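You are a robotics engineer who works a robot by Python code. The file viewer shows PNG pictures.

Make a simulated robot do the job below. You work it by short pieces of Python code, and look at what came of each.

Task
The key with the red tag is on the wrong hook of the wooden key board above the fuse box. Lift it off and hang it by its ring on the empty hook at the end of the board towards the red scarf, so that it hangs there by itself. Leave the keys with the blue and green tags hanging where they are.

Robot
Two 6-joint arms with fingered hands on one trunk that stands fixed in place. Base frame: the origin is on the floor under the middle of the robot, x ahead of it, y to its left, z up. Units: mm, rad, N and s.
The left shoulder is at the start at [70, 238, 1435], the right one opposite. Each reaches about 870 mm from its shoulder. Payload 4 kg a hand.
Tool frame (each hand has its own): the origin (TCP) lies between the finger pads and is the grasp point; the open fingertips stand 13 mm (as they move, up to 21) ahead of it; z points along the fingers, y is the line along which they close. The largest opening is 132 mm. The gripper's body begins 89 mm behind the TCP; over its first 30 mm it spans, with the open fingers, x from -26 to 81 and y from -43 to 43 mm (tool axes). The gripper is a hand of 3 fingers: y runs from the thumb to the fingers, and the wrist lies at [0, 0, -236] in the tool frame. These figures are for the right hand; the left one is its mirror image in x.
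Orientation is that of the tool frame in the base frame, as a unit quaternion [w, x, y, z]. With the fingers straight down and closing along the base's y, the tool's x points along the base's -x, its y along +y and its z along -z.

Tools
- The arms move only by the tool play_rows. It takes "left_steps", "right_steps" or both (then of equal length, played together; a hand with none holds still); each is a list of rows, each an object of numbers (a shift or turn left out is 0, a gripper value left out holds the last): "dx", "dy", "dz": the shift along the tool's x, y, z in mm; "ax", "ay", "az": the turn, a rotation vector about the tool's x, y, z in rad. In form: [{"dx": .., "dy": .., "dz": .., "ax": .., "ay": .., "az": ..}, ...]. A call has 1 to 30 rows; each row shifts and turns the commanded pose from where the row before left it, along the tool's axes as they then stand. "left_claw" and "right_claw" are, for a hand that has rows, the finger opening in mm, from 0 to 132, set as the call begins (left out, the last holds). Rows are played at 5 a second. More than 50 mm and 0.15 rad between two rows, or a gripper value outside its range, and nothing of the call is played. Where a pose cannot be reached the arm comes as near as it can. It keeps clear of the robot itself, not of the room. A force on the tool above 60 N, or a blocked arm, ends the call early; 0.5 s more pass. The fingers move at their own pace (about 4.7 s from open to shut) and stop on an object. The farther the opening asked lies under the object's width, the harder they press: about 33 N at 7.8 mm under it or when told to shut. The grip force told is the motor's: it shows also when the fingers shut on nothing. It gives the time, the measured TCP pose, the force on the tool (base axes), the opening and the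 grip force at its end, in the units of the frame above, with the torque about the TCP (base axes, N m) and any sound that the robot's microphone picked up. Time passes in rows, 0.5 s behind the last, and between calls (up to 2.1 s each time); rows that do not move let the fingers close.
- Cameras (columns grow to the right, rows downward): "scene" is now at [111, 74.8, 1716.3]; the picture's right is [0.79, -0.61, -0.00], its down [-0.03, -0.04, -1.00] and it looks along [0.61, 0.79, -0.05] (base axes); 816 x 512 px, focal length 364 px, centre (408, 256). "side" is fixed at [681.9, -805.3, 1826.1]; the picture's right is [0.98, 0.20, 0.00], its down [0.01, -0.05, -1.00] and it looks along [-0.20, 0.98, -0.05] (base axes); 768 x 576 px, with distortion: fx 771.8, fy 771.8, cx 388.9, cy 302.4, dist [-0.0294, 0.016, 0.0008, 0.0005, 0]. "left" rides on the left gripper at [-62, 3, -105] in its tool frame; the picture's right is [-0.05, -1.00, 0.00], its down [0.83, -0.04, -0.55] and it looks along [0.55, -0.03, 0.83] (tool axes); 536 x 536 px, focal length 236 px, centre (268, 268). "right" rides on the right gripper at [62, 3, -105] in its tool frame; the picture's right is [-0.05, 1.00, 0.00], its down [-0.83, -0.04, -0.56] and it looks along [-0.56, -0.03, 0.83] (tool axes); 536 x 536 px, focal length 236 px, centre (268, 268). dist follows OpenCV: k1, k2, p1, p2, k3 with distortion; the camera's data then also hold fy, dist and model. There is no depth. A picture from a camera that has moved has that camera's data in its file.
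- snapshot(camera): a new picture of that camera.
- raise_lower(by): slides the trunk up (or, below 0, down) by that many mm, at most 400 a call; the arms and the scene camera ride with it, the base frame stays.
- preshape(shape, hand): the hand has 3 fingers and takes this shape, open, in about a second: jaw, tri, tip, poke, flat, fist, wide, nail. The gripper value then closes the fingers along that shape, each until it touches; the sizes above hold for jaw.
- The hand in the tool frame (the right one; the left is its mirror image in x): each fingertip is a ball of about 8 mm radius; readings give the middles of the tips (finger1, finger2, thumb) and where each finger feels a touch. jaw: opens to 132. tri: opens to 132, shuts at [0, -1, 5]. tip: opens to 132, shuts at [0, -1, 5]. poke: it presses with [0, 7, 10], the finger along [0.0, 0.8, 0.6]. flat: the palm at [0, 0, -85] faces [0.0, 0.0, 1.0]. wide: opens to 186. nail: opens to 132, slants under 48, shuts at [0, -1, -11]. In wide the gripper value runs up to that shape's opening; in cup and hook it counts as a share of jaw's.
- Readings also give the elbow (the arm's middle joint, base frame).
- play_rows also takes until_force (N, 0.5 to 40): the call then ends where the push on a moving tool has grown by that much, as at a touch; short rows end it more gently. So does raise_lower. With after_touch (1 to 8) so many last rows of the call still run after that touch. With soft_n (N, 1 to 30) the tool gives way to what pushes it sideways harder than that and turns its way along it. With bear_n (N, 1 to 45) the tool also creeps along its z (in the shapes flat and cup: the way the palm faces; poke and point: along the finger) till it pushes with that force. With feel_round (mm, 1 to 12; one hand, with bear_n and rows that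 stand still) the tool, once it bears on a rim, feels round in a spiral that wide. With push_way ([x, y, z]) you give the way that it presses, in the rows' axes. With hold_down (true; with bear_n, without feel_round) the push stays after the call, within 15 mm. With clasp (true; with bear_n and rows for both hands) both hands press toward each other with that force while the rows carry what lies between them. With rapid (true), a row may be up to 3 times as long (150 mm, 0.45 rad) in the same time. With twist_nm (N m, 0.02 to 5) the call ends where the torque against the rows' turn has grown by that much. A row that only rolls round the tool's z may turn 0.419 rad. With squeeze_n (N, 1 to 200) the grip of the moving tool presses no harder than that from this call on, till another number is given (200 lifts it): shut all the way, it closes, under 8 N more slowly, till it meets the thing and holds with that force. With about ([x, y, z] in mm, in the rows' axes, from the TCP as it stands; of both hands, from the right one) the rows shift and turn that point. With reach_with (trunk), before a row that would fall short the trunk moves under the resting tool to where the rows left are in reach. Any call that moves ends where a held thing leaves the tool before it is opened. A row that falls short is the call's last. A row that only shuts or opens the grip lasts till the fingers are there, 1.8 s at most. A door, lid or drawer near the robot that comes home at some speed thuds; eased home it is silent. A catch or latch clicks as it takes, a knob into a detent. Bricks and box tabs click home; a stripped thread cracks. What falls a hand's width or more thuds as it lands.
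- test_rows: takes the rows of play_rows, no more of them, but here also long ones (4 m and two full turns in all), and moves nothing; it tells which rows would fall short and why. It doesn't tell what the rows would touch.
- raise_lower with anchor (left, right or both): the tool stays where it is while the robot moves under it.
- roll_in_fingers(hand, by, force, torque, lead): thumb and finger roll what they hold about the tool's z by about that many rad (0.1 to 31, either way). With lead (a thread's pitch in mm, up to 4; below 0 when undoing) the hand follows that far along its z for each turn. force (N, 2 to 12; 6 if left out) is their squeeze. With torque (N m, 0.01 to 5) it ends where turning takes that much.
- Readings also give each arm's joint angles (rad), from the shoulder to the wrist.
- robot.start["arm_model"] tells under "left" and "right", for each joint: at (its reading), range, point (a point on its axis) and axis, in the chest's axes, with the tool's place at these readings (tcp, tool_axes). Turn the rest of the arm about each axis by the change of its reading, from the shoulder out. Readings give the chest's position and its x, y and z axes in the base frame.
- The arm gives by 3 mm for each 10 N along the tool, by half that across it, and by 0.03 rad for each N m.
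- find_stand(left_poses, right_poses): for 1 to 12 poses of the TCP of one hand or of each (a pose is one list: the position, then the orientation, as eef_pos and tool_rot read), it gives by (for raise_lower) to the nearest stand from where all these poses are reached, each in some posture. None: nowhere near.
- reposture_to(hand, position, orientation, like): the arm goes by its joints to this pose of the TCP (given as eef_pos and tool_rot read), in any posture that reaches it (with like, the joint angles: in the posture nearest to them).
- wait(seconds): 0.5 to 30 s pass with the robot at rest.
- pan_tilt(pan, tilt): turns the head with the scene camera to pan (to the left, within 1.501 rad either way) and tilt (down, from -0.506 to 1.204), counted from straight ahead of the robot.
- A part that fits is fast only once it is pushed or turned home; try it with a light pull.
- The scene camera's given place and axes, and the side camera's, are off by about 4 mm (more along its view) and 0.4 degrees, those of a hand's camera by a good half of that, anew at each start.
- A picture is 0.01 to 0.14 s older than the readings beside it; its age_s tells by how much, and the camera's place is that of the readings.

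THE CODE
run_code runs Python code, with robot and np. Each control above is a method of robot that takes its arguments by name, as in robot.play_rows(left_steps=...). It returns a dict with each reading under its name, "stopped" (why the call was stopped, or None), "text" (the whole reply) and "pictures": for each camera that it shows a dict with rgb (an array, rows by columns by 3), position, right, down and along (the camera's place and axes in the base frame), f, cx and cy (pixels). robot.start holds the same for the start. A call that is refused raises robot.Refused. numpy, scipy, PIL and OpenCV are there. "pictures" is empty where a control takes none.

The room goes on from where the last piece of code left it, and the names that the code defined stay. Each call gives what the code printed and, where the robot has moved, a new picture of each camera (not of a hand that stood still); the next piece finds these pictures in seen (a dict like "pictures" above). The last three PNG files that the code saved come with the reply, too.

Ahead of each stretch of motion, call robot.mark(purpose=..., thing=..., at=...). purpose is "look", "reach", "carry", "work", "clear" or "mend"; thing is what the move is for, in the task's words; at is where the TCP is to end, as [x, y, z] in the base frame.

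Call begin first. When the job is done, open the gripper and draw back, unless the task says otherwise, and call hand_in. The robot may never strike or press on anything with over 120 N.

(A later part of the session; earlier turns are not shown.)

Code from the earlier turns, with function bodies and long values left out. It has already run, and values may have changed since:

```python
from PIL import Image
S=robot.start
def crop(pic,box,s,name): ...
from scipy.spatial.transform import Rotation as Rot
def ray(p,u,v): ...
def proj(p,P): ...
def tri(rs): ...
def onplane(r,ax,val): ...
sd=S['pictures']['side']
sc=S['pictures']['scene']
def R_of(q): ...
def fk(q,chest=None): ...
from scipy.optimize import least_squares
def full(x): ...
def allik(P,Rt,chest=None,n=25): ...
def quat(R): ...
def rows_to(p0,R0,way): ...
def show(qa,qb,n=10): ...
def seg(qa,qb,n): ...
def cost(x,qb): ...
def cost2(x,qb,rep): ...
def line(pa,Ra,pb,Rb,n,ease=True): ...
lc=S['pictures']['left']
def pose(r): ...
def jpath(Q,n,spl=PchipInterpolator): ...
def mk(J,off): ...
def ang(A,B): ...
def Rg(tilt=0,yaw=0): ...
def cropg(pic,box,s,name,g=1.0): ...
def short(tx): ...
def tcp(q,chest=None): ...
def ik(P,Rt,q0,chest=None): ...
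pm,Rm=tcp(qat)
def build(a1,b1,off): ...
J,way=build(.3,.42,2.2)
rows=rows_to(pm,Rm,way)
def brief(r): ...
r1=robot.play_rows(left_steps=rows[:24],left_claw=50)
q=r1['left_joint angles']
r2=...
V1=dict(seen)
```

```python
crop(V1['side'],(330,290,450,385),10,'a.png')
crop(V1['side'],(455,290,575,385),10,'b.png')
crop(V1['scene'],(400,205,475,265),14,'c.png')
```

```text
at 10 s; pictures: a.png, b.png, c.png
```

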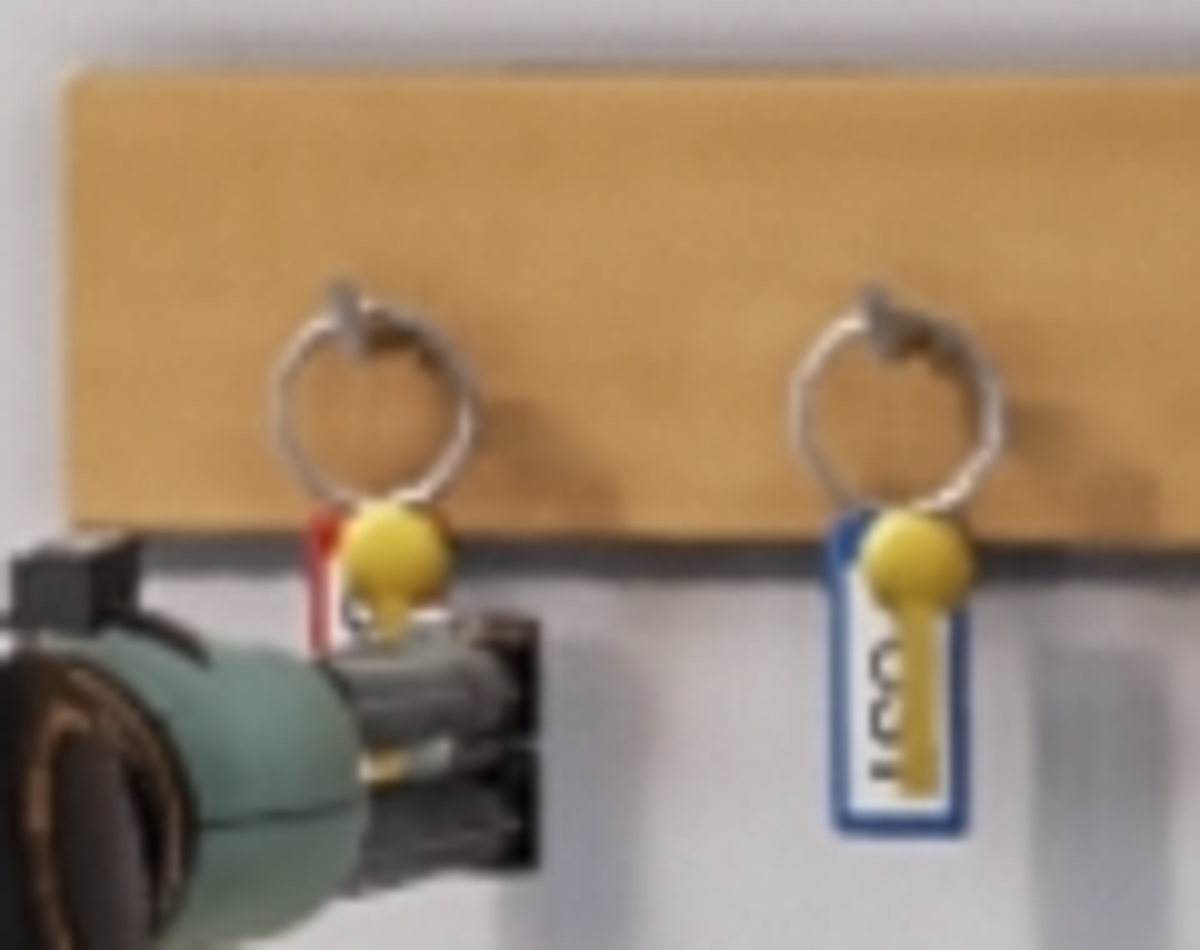

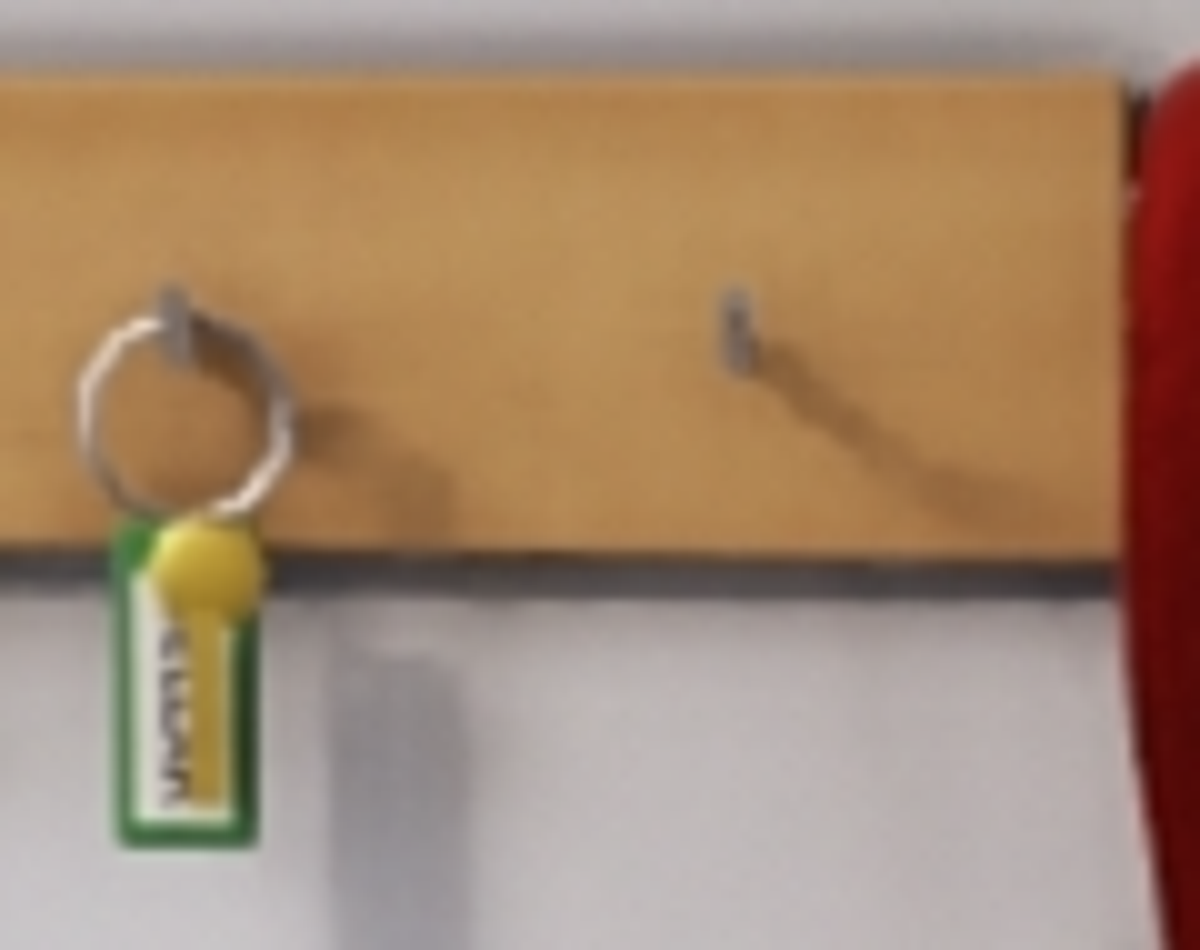

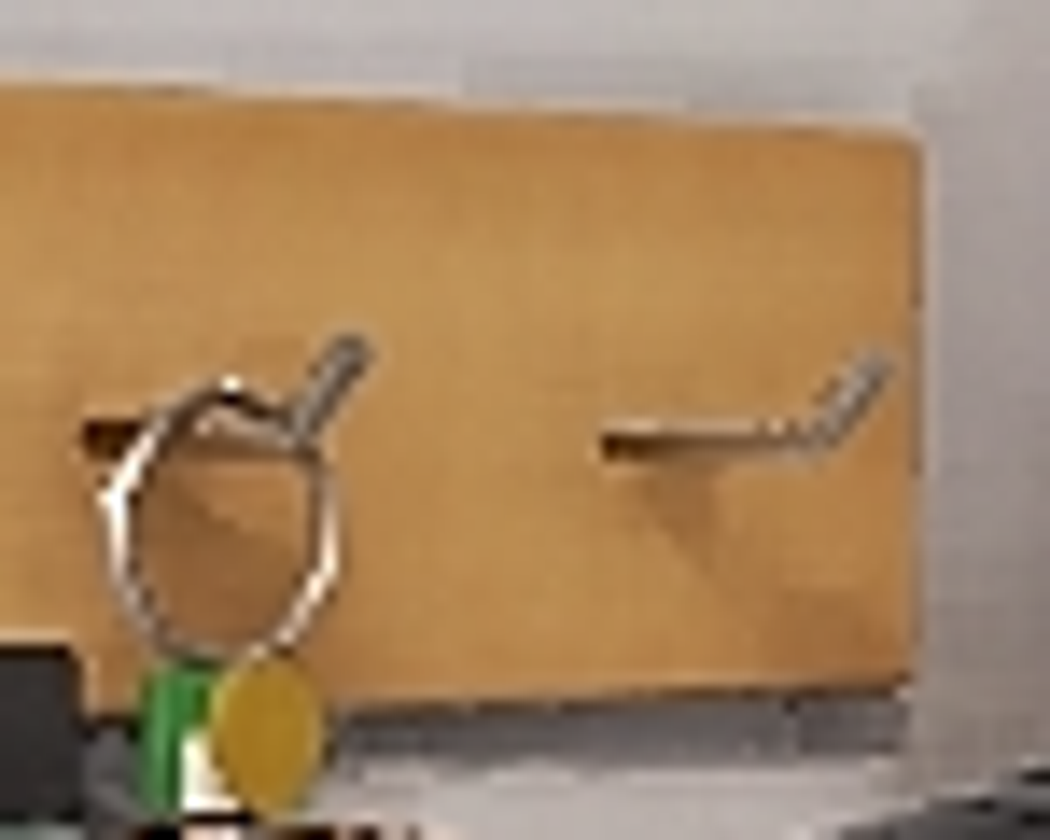

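```python
obs=[];known={}
def add(cam,pic,o,s,d,sig=.5):
    for k,a in d.items(): obs.append((cam,pic,k,np.array([o[0]+a[0]/s,o[1]+a[1]/s]),sig))
def tips(r,tag):
    p,R=pose(r)
    for n,t in zip(('f1','f2','th'),r['left_fingertips']): known[n+tag]=p+R@np.array(t)
tips(S,'0');tips(r2,'1')
L=V1['left'];C=V1['scene'];D=V1['side']
add('left',L,(215,145),7,dict(ring1=(353,736),head1=(331,547),lab1p=(293,129),lab1m=(465,138),tip1=(338,996)))
add('left',L,(0,135),6,dict(tip3=(212,862),bend3=(240,750),base3=(445,618),ring3=(274,637),head3=(130,467),lab2p=(730,131),lab2m=(884,137),lab3m=(53,95)))
add('left',L,(170,185),6,dict(BL=(998,180),TL=(908,598)))
add('left',L,(170,185),6,dict(f11=(232,222),f21=(254,458),th1=(973,382)),1.2)
add('scene',C,(290,215),12,dict(ring1=(329,340),head1=(378,553),tip1=(422,150)))
add('scene',C,(255,195),6,dict(TL=(68,48),BL=(74,397),TR=(1266,118),BR=(1261,352),tip2=(750,205),ring2=(698,288),head2=(720,380)))
add('scene',C,(400,205),14,dict(tip3=(355,348),bend3=(298,440),base3=(92,440),ring3=(224,525),head3=(268,733),tip4=(877,362),bend4=(820,440)))
add('scene',sc,(340,195),7,dict(lab2m=(203,642),lab2p=(265,636),lab3m=(518,608),lab3p=(571,603)),.7)
add('scene',sc,(290,300),9,dict(f10=(270,370),f20=(137,393),th0=(680,645)),.8)
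add('side',sd,(300,350),10,dict(f10=(562,605),f20=(441,598),th0=(283,758)),.8)
add('side',sd,(300,350),10,dict(lab1m=(628,203),lab1p=(722,203)))
add('side',D,(330,290),10,dict(TL=(66,72),BL=(72,527),tip1=(341,292),ring1=(374,407),head1=(395,555),tip2=(873,298),ring2=(897,413),head2=(916,563),lab2m=(849,810),lab2p=(948,812)))
add('side',D,(455,290),10,dict(tip3=(172,298),ring3=(186,418),head3=(208,571),lab3m=(137,820),lab3p=(233,822),tip4=(735,300),bend4=(741,360),TR=(1122,76),BR=(1122,558)))
def corr(pic,e):
    A=np.array([pic['right'],pic['down'],pic['along']]).T
    B=A@Rot.from_rotvec(e[3:]).as_matrix()
    o=dict(pic);o.update(position=pic['position']+A@e[:3],right=B[:,0],down=B[:,1],along=B[:,2]);return o
cams=['scene','side','left']
prior={'scene':[3,3,6,.006,.006,.006],'side':[3,3,6,.006,.006,.006],'left':[1.8,1.8,3,.0035,.0035,.0035]}
def BA(verbose=True):
    global E,X
    names=sorted({o[2] for o in obs if o[2] not in known})
    X0=[tri([ray(o[1],*o[3]) for o in obs if o[2]==n])[0] for n in names]
    def un(x): return {c:x[6*i:6*i+6]*prior[c] for i,c in enumerate(cams)},{**known,**{n:x[18+3*i:21+3*i] for i,n in enumerate(names)}}
    def f(x):
        E,X=un(x);cache={}
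        out=[x[:18]]
        for c,p,k,uv,s in obs:
            if id(p) not in cache: cache[id(p)]=corr(p,E[c])
            out.append((proj(cache[id(p)],X[k])-uv)/s)
        return np.concatenate(out)
    s=least_squares(f,np.r_[np.zeros(18),np.ravel(X0)]);E,X=un(s.x)
    sg=np.sqrt(np.diag(np.linalg.inv(s.jac.T@s.jac)))
    for c in cams: print(c,E[c][:3],np.degrees(E[c][3:]))
    for i,n in enumerate(names): print(n,X[n],sg[18+3*i:21+3*i])
    print('rms',np.sqrt(np.mean(s.fun**2)))
    for o,e in zip(obs,s.fun[18:].reshape(-1,2)):
        if np.abs(e).max()>1.5: print('  res',o[0],o[2],e*o[4])
BA()
```

```text
scene [ 0.67  0.97 -7.19] [ 0.19  0.47 -0.12]
side [ 0.66 -0.37 -2.55] [0.27 0.03 0.37]
left [-2.7   6.2  -3.22] [-0.05 -0.01 -0.  ]
BL [ 281.83  631.01 1681.53] [0.66 1.78 0.72]
BR [ 717.31  632.24 1681.11] [1.86 2.61 1.35]
TL [ 281.68  632.34 1768.83] [0.75 1.74 1.04]
TR [ 716.96  630.38 1769.02] [1.87 2.59 1.5 ]
base3 [ 549.06  631.76 1719.43] [2.23 2.74 1.35]
bend3 [ 549.32  587.86 1719.36] [2.04 2.13 1.28]
bend4 [ 649.7   588.07 1719.87] [1.59 2.22 1.25]
head1 [ 353.9  598.5 1680. ] [0.53 1.6  0.7 ]
head2 [ 453.54  598.13 1680.49] [1.02 2.07 0.91]
head3 [ 553.51  598.18 1679.85] [1.24 1.51 0.85]
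lab1m [ 341.03  598.33 1632.98] [0.57 3.28 0.68]
lab1p [ 359.29  599.08 1633.08] [0.52 2.93 0.66]
lab2m [ 440.35  600.12 1633.1 ] [0.86 1.81 0.61]
lab2p [ 458.97  599.92 1633.22] [0.94 1.74 0.63]
lab3m [ 540.54  600.52 1633.15] [1.24 1.56 0.74]
lab3p [ 558.08  599.27 1633.7 ] [1.31 2.51 1.09]
ring1 [ 349.8   601.97 1707.91] [0.57 1.56 0.81]
ring2 [ 449.3   603.07 1707.44] [1.02 2.1  0.95]
ring3 [ 549.3   601.52 1707.63] [1.21 1.53 0.93]
tip1 [ 350.49  575.94 1731.52] [0.56 1.35 0.88]
tip2 [ 449.41  576.14 1730.77] [1.02 1.96 0.99]
tip3 [ 549.46  575.94 1731.18] [1.19 1.39 0.99]
tip4 [ 648.93  576.22 1731.23] [1.59 2.16 1.26]
rms 0.5455560851740529
at 10 s; pictures: none, as the robot has not moved
```

```python
Rcmd=Rg()
def go(dP,n,Rn=None,**kw):
    global Rcmd
    Rn=Rcmd if Rn is None else Rn
    rows=rows_to(np.zeros(3),Rcmd,line(np.zeros(3),Rcmd,dP,Rn,n))
    t=robot.test_rows(left_steps=rows)['text']
    assert t.startswith('every'),t
    r=robot.play_rows(left_steps=rows,**kw);Rcmd=Rn;brief(r);return r
robot.mark(purpose="reach",thing="key with the red tag",at=[350,597,1655])
r3=go(np.array([350.2,589,1655])-pose(r2)[0],7,left_claw=42)
```

```text
stopped None
t 12.3
left_eef_pos [351.4, 590.6, 1653.7]
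left_tool_rot [-0.5, 0.503, 0.5, 0.496]
left_contact_force [0.2, 0.5, 0.1]
left_wrist_torque [-0.04, 0.01, -0.01]
left_gripper_width 41.7
left_grip_force 0.0
left_fingertips [[-12.6, 29.5, 4.8], [11.8, 28.8, 4.6], [-0.4, -31.1, 3.3]]
left_joint angles [1.119, 0.653, 0.0, 2.091, -0.984, -1.881, -1.546]
left_elbow [312.1, 433.5, 1352.4]
chest position [5.2, -0.4, 1435.7]
at 12 s; pictures: scene, left, side
```

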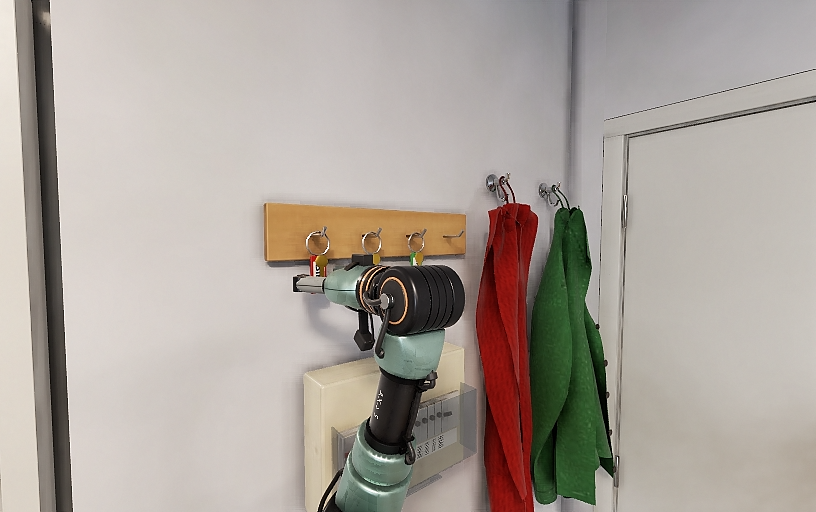

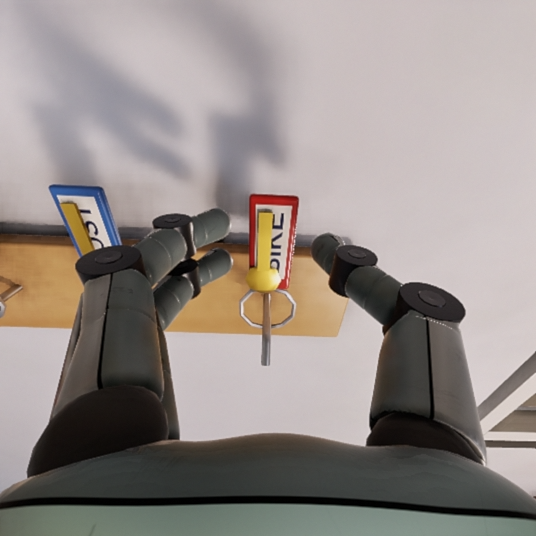

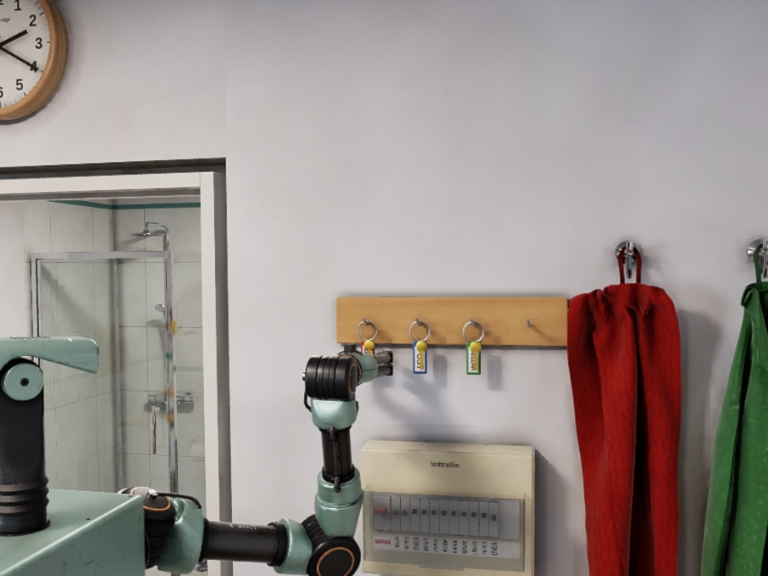

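```python
V2=dict(seen)
print(V2['left']['position'],V2['left']['position']-pose(r3)[0],V2['scene']['position'])
for rr in (S,r1,r2,r3):
    ch_=np.array(rr['chest position']);Cx=np.array(rr['chest axes']).T;C0=np.array(S['chest axes']).T
    pf=ch_+Cx@C0.T@(fk(rr['left_joint angles'])[0]-np.array(S['chest position']))
    print(pf,pose(rr)[0]-pf)
crop(V2['left'],(185,185,360,375),6,'a.png')
crop(V2['scene'],(280,220,350,305),12,'b.png')
crop(V2['side'],(340,310,410,385),12,'c.png')
Lc=corr(V2['left'],E['left'])
for k in ('ring1','head1','lab1p','lab1m','tip1','TL','BL'): print(k,(proj(Lc,X[k])-[185,185])*6)
```

```text
[ 352.   486.8 1590.2] [   0.6 -103.8  -63.5] [ 112.3   74.3 1716.2]
[ 319.87  497.09 1569.92] [ 4.33  1.71 -3.92]
[ 514.92  444.15 1666.11] [ 3.98  0.35 -2.71]
[ 344.4   515.   1662.23] [ 3.6   2.3  -1.13]
[ 346.65  587.42 1655.95] [ 4.75  3.18 -2.25]
ring1 [493.85 742.59]
head1 [466.15 564.36]
lab1p [421.88 111.21]
lab1m [637.39 122.92]
tip1 [ 476.93 1066.57]
TL [906.64 908.04]
BL [1053.2   441.39]
at 12 s; pictures: a.png, b.png, c.png
```

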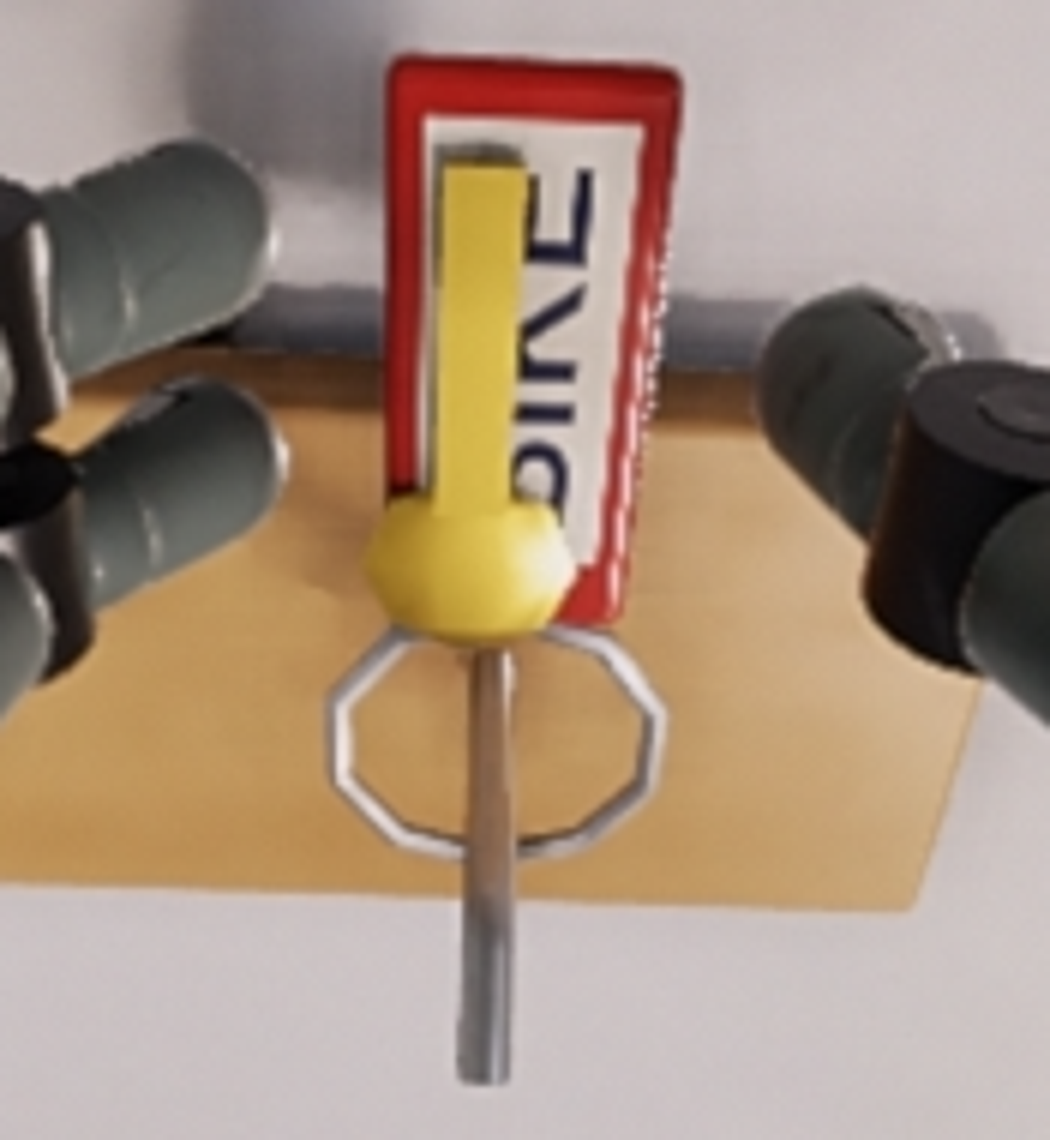

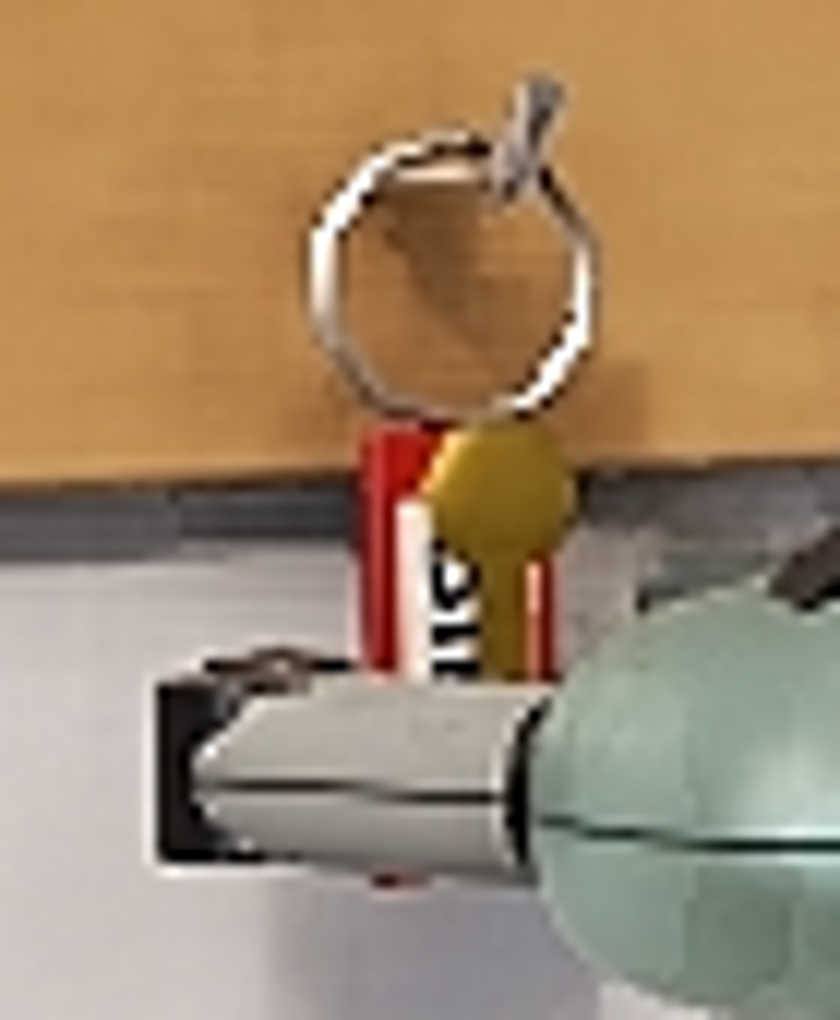

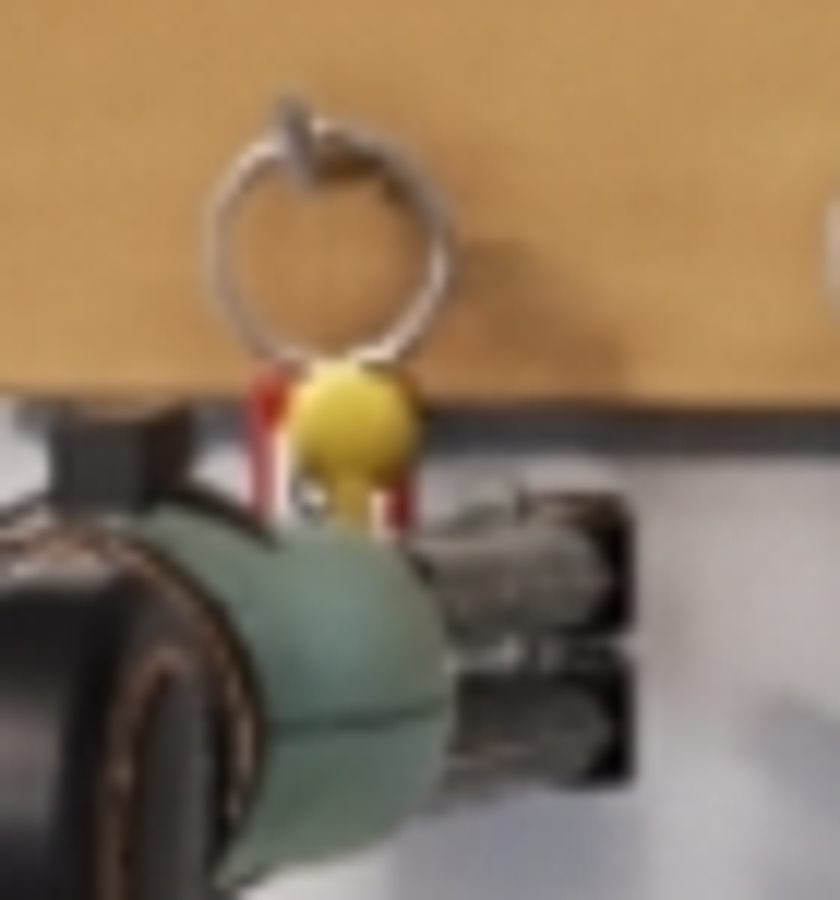

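```python
a=Image.fromarray(lc['rgb']).crop((70,190,170,300)).resize((600,660),Image.BICUBIC)
b=Image.fromarray(lc['rgb']).crop((375,215,475,325)).resize((600,660),Image.BICUBIC)
im=Image.new('RGB',(1200,660));im.paste(a,(0,0));im.paste(b,(600,0))
Image.fromarray((255*(np.array(im)/255.)**.65).astype(np.uint8)).save('a.png')
cropg(V2['left'],(180,200,350,295),7,'b.png',.7)
```

```text
at 12 s; pictures: a.png, b.png
```

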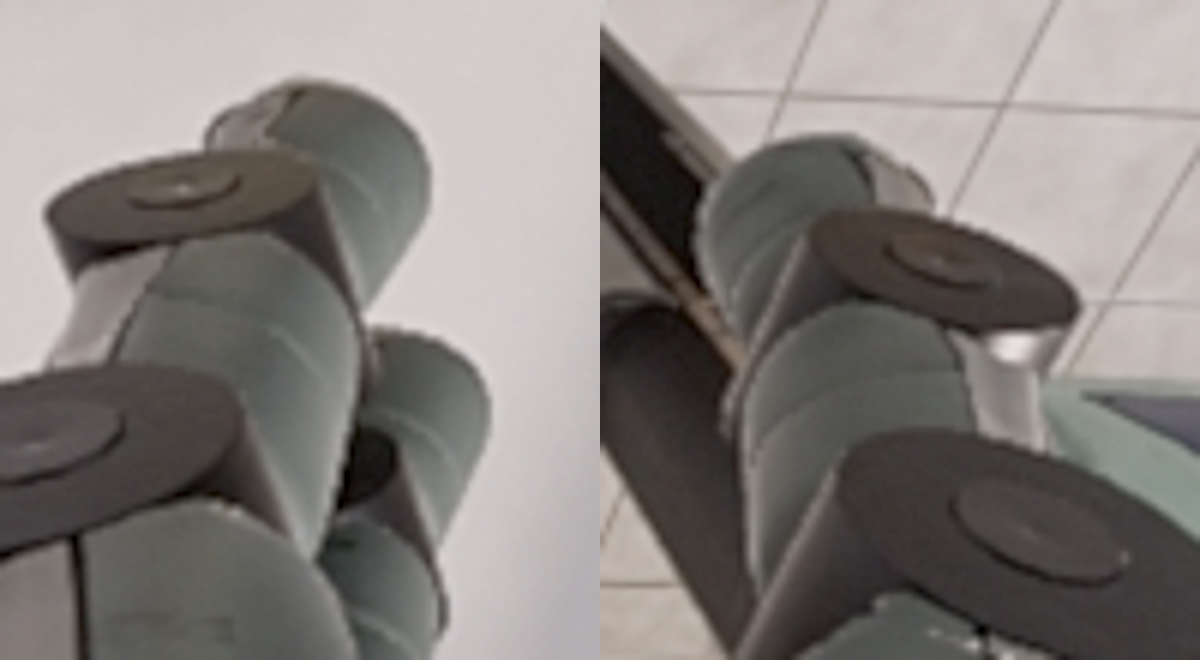

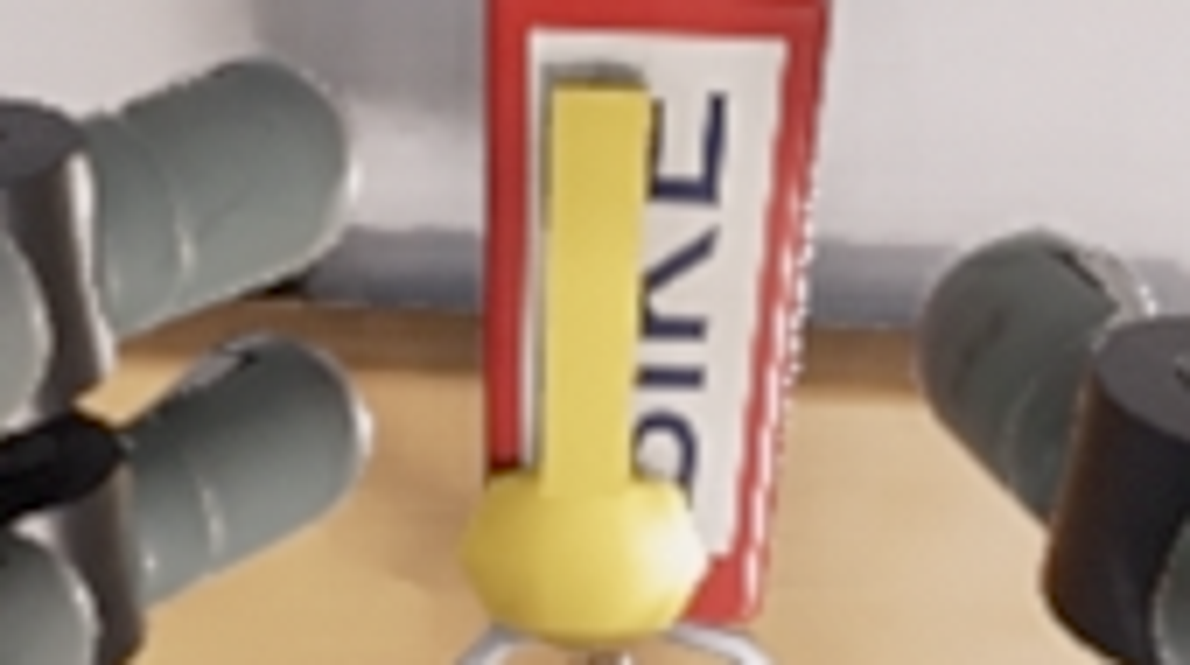

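```python
C0=np.array(S['chest axes']).T
def best_pose(rr):
    ch_=np.array(rr['chest position']);Cx=np.array(rr['chest axes']).T
    pf=ch_+Cx@C0.T@(fk(rr['left_joint angles'])[0]-np.array(S['chest position']))+[4.2,1.9,-2.5]
    return (pf+pose(rr)[0])/2,pose(rr)[1]
def handpic(pic,rr):
    p,R=best_pose(rr);o=dict(pic);o['position']=p+R@np.array([-62,3,-105.]);return o
def tips(r,tag):
    p,R=best_pose(r);w=r['left_gripper_width']
    for n,t in zip(('f1','f2','th'),([-12,w/2+8.3,4.8],[12,w/2+8.3,5],[0,-w/2-9.2,3.8])): known[n+tag]=p+R@np.array(t)
tips(S,'0');tips(r2,'1');tips(r3,'2')
L0=handpic(lc,S);L1=handpic(L,r2);L2=handpic(V2['left'],r3)
obs=[(c,L1 if c=='left' else p,k,uv,s) for c,p,k,uv,s in obs if k not in('f11','f21','th1')]
add('left',L0,(0,0),1,dict(f10=(123.3,219.5),f20=(135.7,259.2),th0=(410.3,254.3)),1.)
add('left',L2,(180,200),7,dict(f12=(246,168),f22=(274,432),th2=(1039,346)),1.)
add('left',L2,(185,185),6,dict(ring1=(496,745),head1=(469,570),lab1p=(424,114),lab1m=(648,124),tip1=(484,1076),TL=(915,911)))
BA();print({k:known[k] for k in('f12','f22','th2')},best_pose(r3)[0])
Lc=corr(L2,E['left'])
for a in [(388,75),(683,85),(384,480),(622,622),(530,55),(330,720),(665,720),(350,720),(645,720)]: print(a,onplane(ray(Lc,185+a[0]/6,185+a[1]/6),1,X['ring1'][1]))
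```

```text
scene [ 0.52 -0.02 -6.24] [ 0.11  0.44 -0.18]
side [ 0.58 -0.76 -2.13] [0.26 0.06 0.43]
left [-1.56  1.71 -0.05] [-0.01 -0.16 -0.06]
BL [ 282.2   632.93 1681.38] [0.55 1.5  0.66]
BR [ 718.08  633.97 1680.84] [1.67 2.38 1.24]
TL [ 281.95  634.73 1768.79] [0.57 1.01 0.9 ]
TR [ 717.8   632.3  1768.85] [1.67 2.36 1.35]
base3 [ 549.81  633.36 1719.3 ] [2.12 2.5  1.26]
bend3 [ 550.03  589.43 1719.3 ] [1.94 1.9  1.19]
bend4 [ 650.4   589.74 1719.73] [1.43 2.03 1.13]
head1 [ 354.51  600.41 1679.92] [0.32 1.   0.64]
head2 [ 454.08  599.71 1680.43] [0.92 1.92 0.84]
head3 [ 554.17  599.67 1679.68] [1.1  1.24 0.74]
lab1m [ 341.25  600.89 1632.88] [0.36 1.93 0.6 ]
lab1p [ 359.95  600.78 1632.88] [0.3  1.85 0.58]
lab2m [ 440.82  601.94 1632.9 ] [0.75 1.64 0.52]
lab2p [ 459.48  601.68 1633.02] [0.83 1.56 0.53]
lab3m [ 541.16  602.   1632.89] [1.11 1.32 0.62]
lab3p [ 558.67  600.75 1633.53] [1.18 2.38 1.02]
ring1 [ 350.47  604.43 1707.92] [0.35 0.93 0.73]
ring2 [ 449.85  604.72 1707.39] [0.92 1.94 0.88]
ring3 [ 549.96  603.03 1707.5 ] [1.06 1.23 0.82]
tip1 [ 350.8   577.75 1731.49] [0.36 0.73 0.76]
tip2 [ 449.97  577.77 1730.77] [0.92 1.82 0.89]
tip3 [ 550.09  577.45 1731.12] [1.04 1.08 0.86]
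tip4 [ 649.64  577.89 1731.12] [1.42 1.98 1.14]
rms 0.4471540911288362
{'f12': array([ 380.18,  594.71, 1641.34]), 'f22': array([ 380.35,  595.07, 1665.33]), 'th2': array([ 321.07,  593.73, 1653.76])} [ 351.12  589.96 1653.57]
(388, 75) [ 363.44  604.43 1630.86]
(683, 85) [ 338.21  604.43 1630.52]
(384, 480) [ 363.7   604.43 1672.01]
(622, 622) [ 337.9   604.43 1689.06]
(530, 55) [ 351.44  604.43 1628.59]
(330, 720) [ 369.78  604.43 1704.87]
(665, 720) [ 331.67  604.43 1702.96]
(350, 720) [ 367.51  604.43 1704.76]
(645, 720) [ 333.94  604.43 1703.08]
at 12 s; pictures: none, as the robot has not moved
```

```python
robot.mark(purpose="reach",thing="key with the red tag",at=[351,599,1654])
r4=go([-0.4,9.3,0.5],2,left_claw=35)
r5=robot.play_rows(left_steps=[{}]*5,left_claw=0,squeeze_n=10)
print(r5['text'])
crop(robot.snapshot(camera='left')['pictures']['left'],(185,185,360,385),5,'a.png')
```

```text
stopped None
t 13.2
left_eef_pos [348.7, 599.2, 1654.0]
left_tool_rot [-0.499, 0.503, 0.5, 0.498]
left_contact_force [-0.2, -0.6, 0.2]
left_wrist_torque [0.01, 0.04, -0.04]
left_gripper_width 34.6
left_grip_force 0.1
left_fingertips [[-12.3, 24.0, 5.0], [12.7, 24.2, 5.6], [0.4, -25.0, 2.4]]
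left_joint angles [1.114, 0.696, 0.0, 2.08, -0.941, -1.894, -1.52]
left_elbow [304.7, 440.3, 1353.1]
chest position [4.5, 1.7, 1434.8]
t: 15.8
left_eef_pos: [350.1, 598.8, 1653.9]
left_tool_rot: [-0.5, 0.502, 0.5, 0.497]
left_contact_force: [-0.6, 1.0, 0.9]
left_mean force: [-0.13, -0.09, 0.11]
left_wrist_torque: [0.01, -0.02, -0.01]
left_gripper_width: 6.9
left_grip_force: 9.9
left_shape: jaw
left_fingertips: [[-12.3, 8.3, 4.2], [11.2, 9.0, 3.7], [-0.1, -10.0, 3.2]]
left_touch: [[-11.1, 1.2, 0.9], [12.4, 3.0, 1.4], [0.2, -5.8, 1.7]]
left_joint angles: [1.114, 0.698, 0.0, 2.079, -0.937, -1.892, -1.517]
left_elbow: [303.5, 443.0, 1353.3]
right_eef_pos: [657.9, -237.3, 1160.1]
right_tool_rot: [-0.001, 0.001, 1.0, 0.0]
right_contact_force: [-0.5, -0.1, -0.5]
right_mean force: [0.02, -0.05, -0.05]
right_wrist_torque: [-0.03, -0.05, -0.03]
right_gripper_width: 132.0
right_grip_force: 0.1
right_shape: jaw
right_fingertips: [[12.3, 74.5, 5.6], [-11.9, 74.0, 4.6], [-0.2, -75.3, 4.1]]
right_joint angles: [1.002, 0.0, 0.0, 1.019, 0.0, -2.021, -1.571]
right_elbow: [357.2, -237.2, 1289.8]
left joints allow a turn about the tool's z of: [1.396, -4.363]
trunk travel left (down, up): [-881.0, 59.0]
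chest position: [4.3, 1.1, 1435.5]
chest axes: [[1.0, 0.0, -0.0031], [0.0, 1.0, -0.0007], [0.0031, 0.0007, 1.0]]
head pan, tilt: [0.913, 0.049]
at 16 s; pictures: scene, left, side, a.png
```

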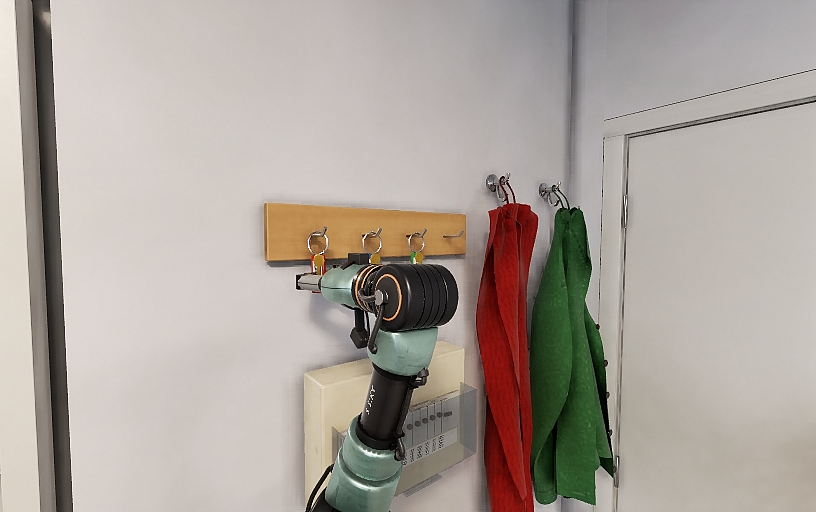

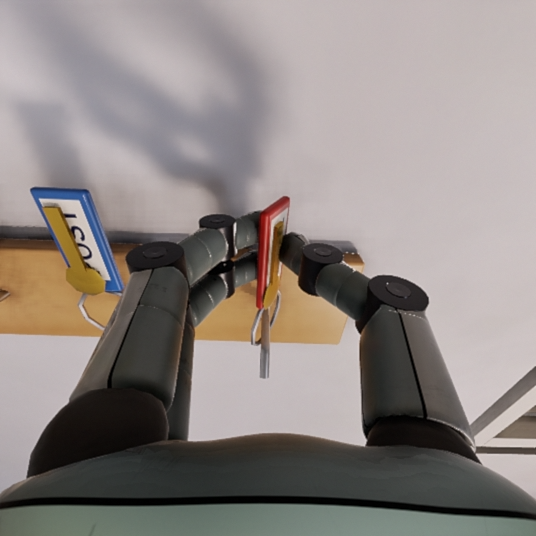

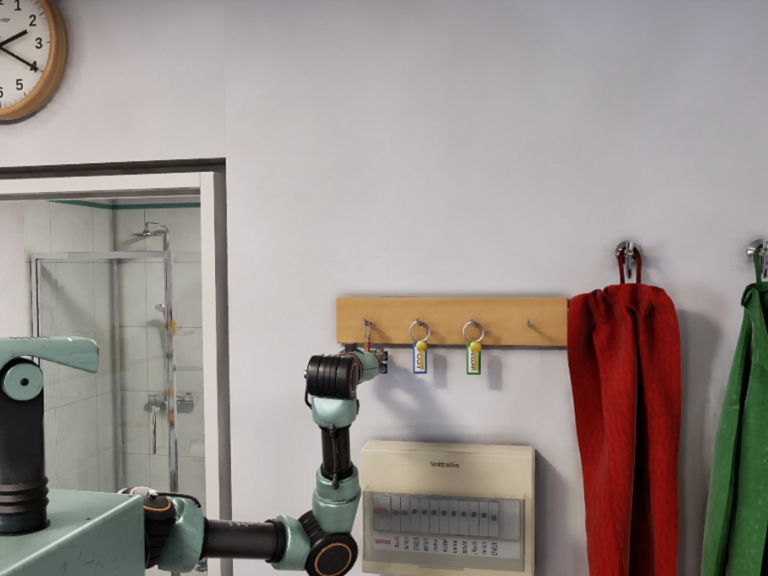

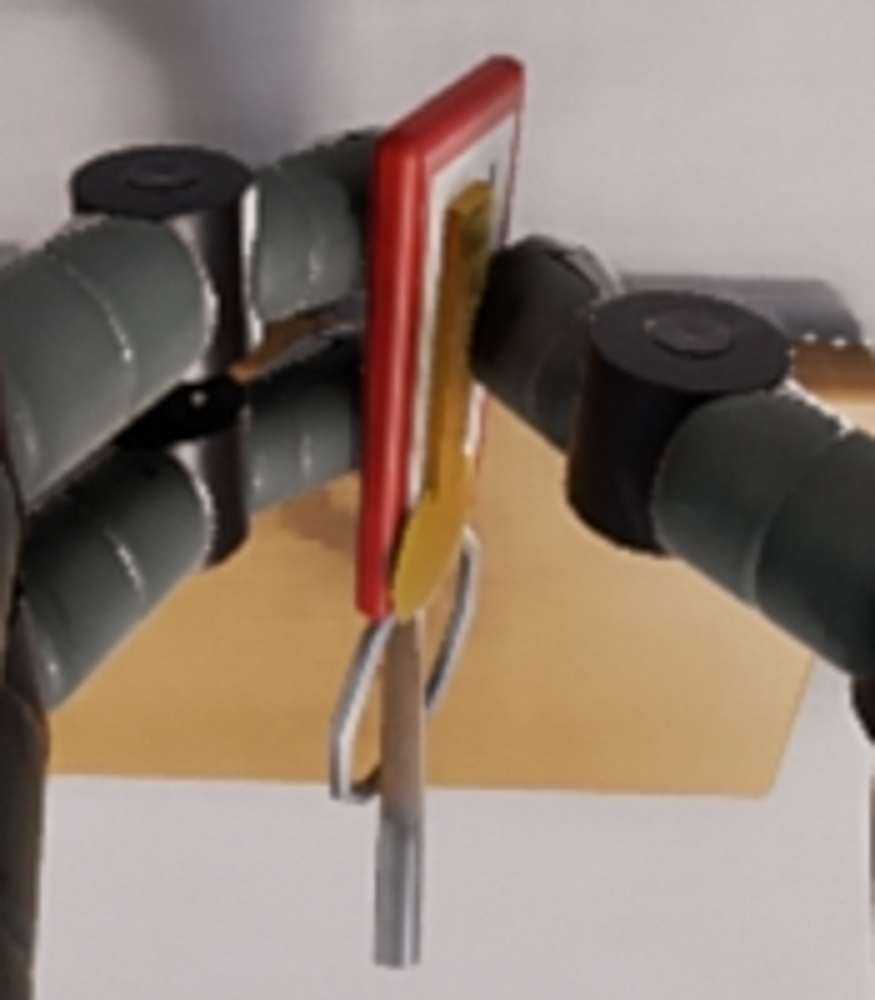

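```python
V3=dict(seen)
ringpts=np.array([[18.8*np.sin(a),0,18.8*np.cos(a)] for a in np.arange(11)*np.pi/5])
tagpts=np.array([[-12.8,0,-19],[12.8,0,-19],[12.8,0,-79],[-12.8,0,-79],[-12.8,0,-19]])
KP=dict(labp=[9.35,-2.6,-75],labm=[-9.35,-2.6,-75],head=[4,-4,-28],ring=[0,0,0],rpl=[17.9,0,-5.8],rpu=[17.9,0,5.8],rml=[-17.9,0,-5.8],rmu=[-17.9,0,5.8])
def views(V,r): return dict(left=corr(handpic(V['left'],r),E['left']),scene=corr(V['scene'],E['scene']),side=corr(V['side'],E['side']))
def fitkey(W,ob,c0,yaw0):
    def f(x):
        Rk=Rot.from_euler('ZXY',x[3:],degrees=True).as_matrix()
        return np.concatenate([proj(W[c],x[:3]+Rk@np.array(KP[k],float))-uv for c,k,uv in ob])
    s=least_squares(f,np.r_[c0,yaw0,0,0]);print('key',s.x,'res',s.fun)
    return s.x[:3],Rot.from_euler('ZXY',s.x[3:],degrees=True).as_matrix()
def O(c,o,s,**d): return [(c,k,np.array([o[0]+a[0]/s,o[1]+a[1]/s])) for k,a in d.items()]
from PIL import ImageDraw
def overlay(pic,box,s,name,polys):
    im=Image.fromarray(pic['rgb']).crop(box);im=im.resize((im.width*s,im.height*s),Image.BICUBIC);d=ImageDraw.Draw(im)
    for pl in polys: d.line([tuple((proj(pic,P)-box[:2])*s) for P in pl],fill=(0,255,255),width=1)
    im.save(name)
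W=views(V3,r5)
ck,Rk=fitkey(W,O('left',(185,185),5,labp=(428,178),labm=(517,108),head=(431,542),rpl=(337,730),rpu=(338,792),rml=(473,548),rmu=(470,625))+O('scene',(0,0),1,ring=(317.7,243.2)),[350,604,1708],-65)
p,R=best_pose(r5);print(p,R.T@(ck-p))
polys=[ck+ringpts@Rk.T,ck+tagpts@Rk.T]
overlay(W['left'],(215,185,325,385),5,'a.png',polys)
overlay(W['scene'],(285,220,350,300),12,'b.png',polys)
overlay(W['side'],(340,310,400,380),12,'c.png',polys)
for yaw in (0,30,45,55):
    print(yaw,[ik(np.array(P,float),Rg(0,yaw),[1.2,.4,0,1.5,-1,-1.2,-1.3]) for P in [(646,545,1672),(646,598,1656)]])
```

```text
key [ 349.8   605.24 1708.37  -60.88   -1.97   -2.56] res [-0.34 -0.41  0.08  0.29  0.77 -0.36  0.03  0.57 -0.46  0.1   0.3   1.77 -0.44 -2.06 -0.19 -0.36]
[ 349.75  599.27 1654.19] [54.21 -0.22  5.7 ]
0 [(array([ 1.65,  0.12,  0.  ,  0.63, -1.5 , -1.48, -0.71]), np.float64(3.3680002058529537e-13)), (array([ 1.64,  0.21,  0.  ,  0.6 , -1.45, -1.4 , -0.68]), np.float64(3.416278740746033e-13))]
30 [(array([ 1.34,  0.26,  0.  ,  1.41, -0.82, -1.35, -1.25]), np.float64(4.983612314560631e-13)), (array([ 1.31,  0.39,  0.  ,  1.38, -0.7 , -1.29, -1.22]), np.float64(3.4198604170014484e-13))]
45 [(array([ 1.28,  0.41,  0.  ,  1.58, -0.4 , -1.38, -1.37]), np.float64(3.5621738012958585e-13)), (array([ 1.23,  0.56,  0.  ,  1.53, -0.26, -1.3 , -1.32]), np.float64(3.6555817405173726e-13))]
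55 [(array([ 1.25,  0.54,  0.  ,  1.64, -0.09, -1.37, -1.39]), np.float64(6.013384391504773e-13)), (array([ 1.2 ,  0.69,  0.  ,  1.57,  0.04, -1.27, -1.35]), np.float64(3.591701013477236e-13))]
at 16 s; pictures: a.png, b.png, c.png
```

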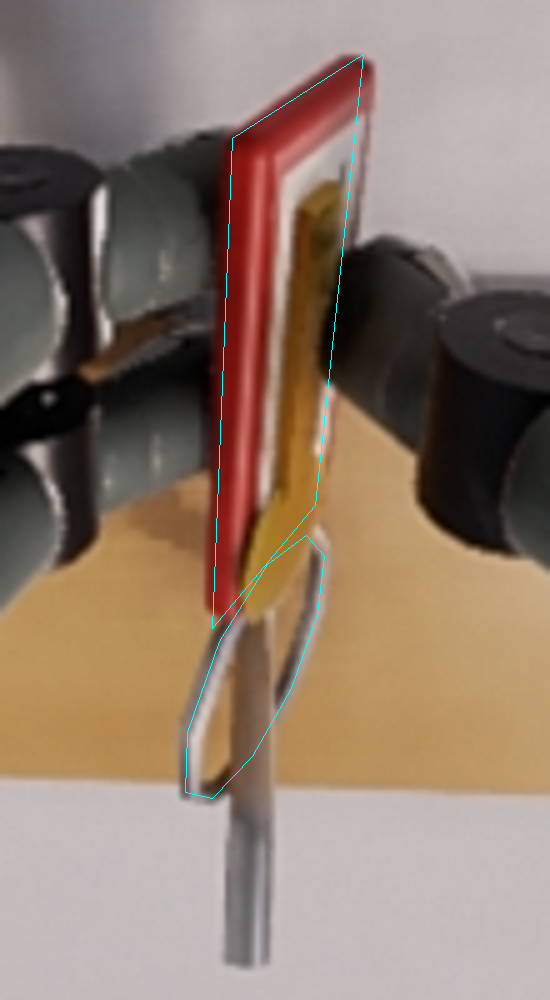

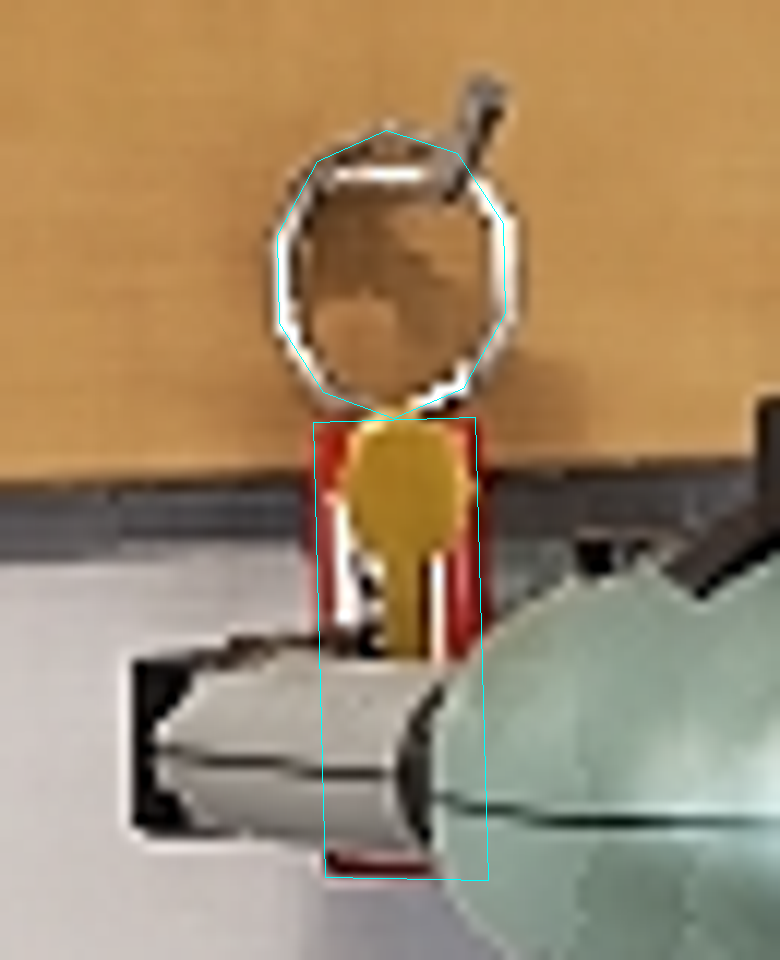

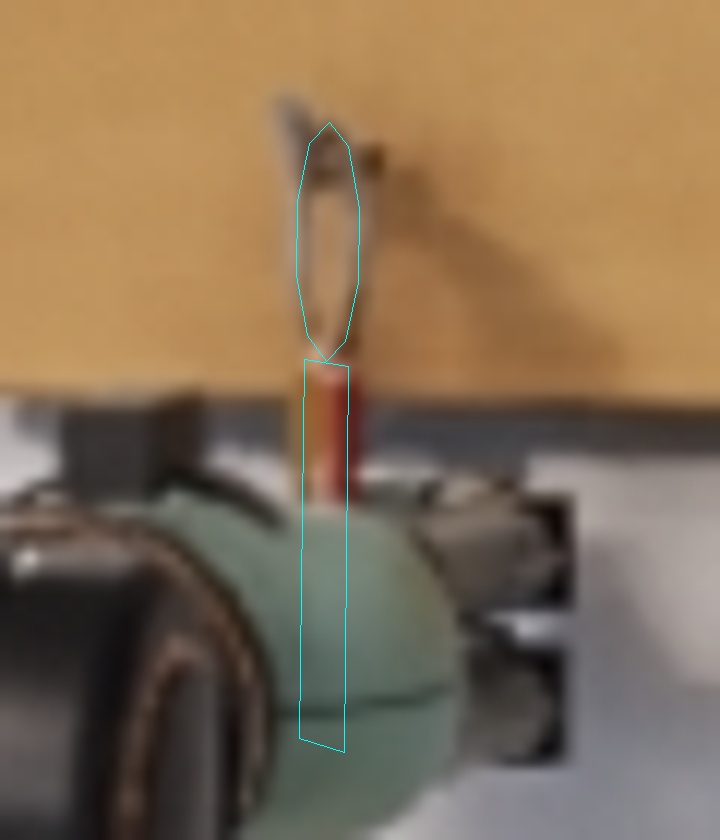

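```python
p,R=best_pose(r5)
for yaw in (-5,-2,0,3,6,50):
    way=[(p+[0,-3,17],Rg()),(p+[0,-55,17],Rg()),([650,544,1671],Rg(0,yaw)),([650,599,1671],Rg(0,yaw)),([650,599,1655],Rg(0,yaw))]
    print(yaw,robot.test_rows(left_steps=rows_to(p,Rg(),way))['text'].split('\n')[0])
a=V3['left']['rgb'].astype(float);b=robot.snapshot(camera='left')['pictures']['left']['rgb'].astype(float)
print(np.abs(a-b)[190:380,240:300].mean(),np.abs(a-b)[20:150,350:500].mean())
```

```text
-5 left hand would fall short: row 3, 4, 5 (row 3: the arm is stretched; short by 8.0 mm and 0.0 rad; the last pose is in reach with the trunk moved by 50.0 mm; with reach_with the robot looks for a place from which the rows are in reach)
-2 left hand would fall short: row 4 (row 4: the arm is stretched; short by 19.0 mm and 0.0 rad; another posture of the arm reaches the last pose; with reach_with the robot looks for a place from which the rows are in reach)
0 every row is in reach
3 every row is in reach
6 every row is in reach
50 every row is in reach
3.4241520467836257 5.0283418803418805
at 16 s; pictures: scene, side
```

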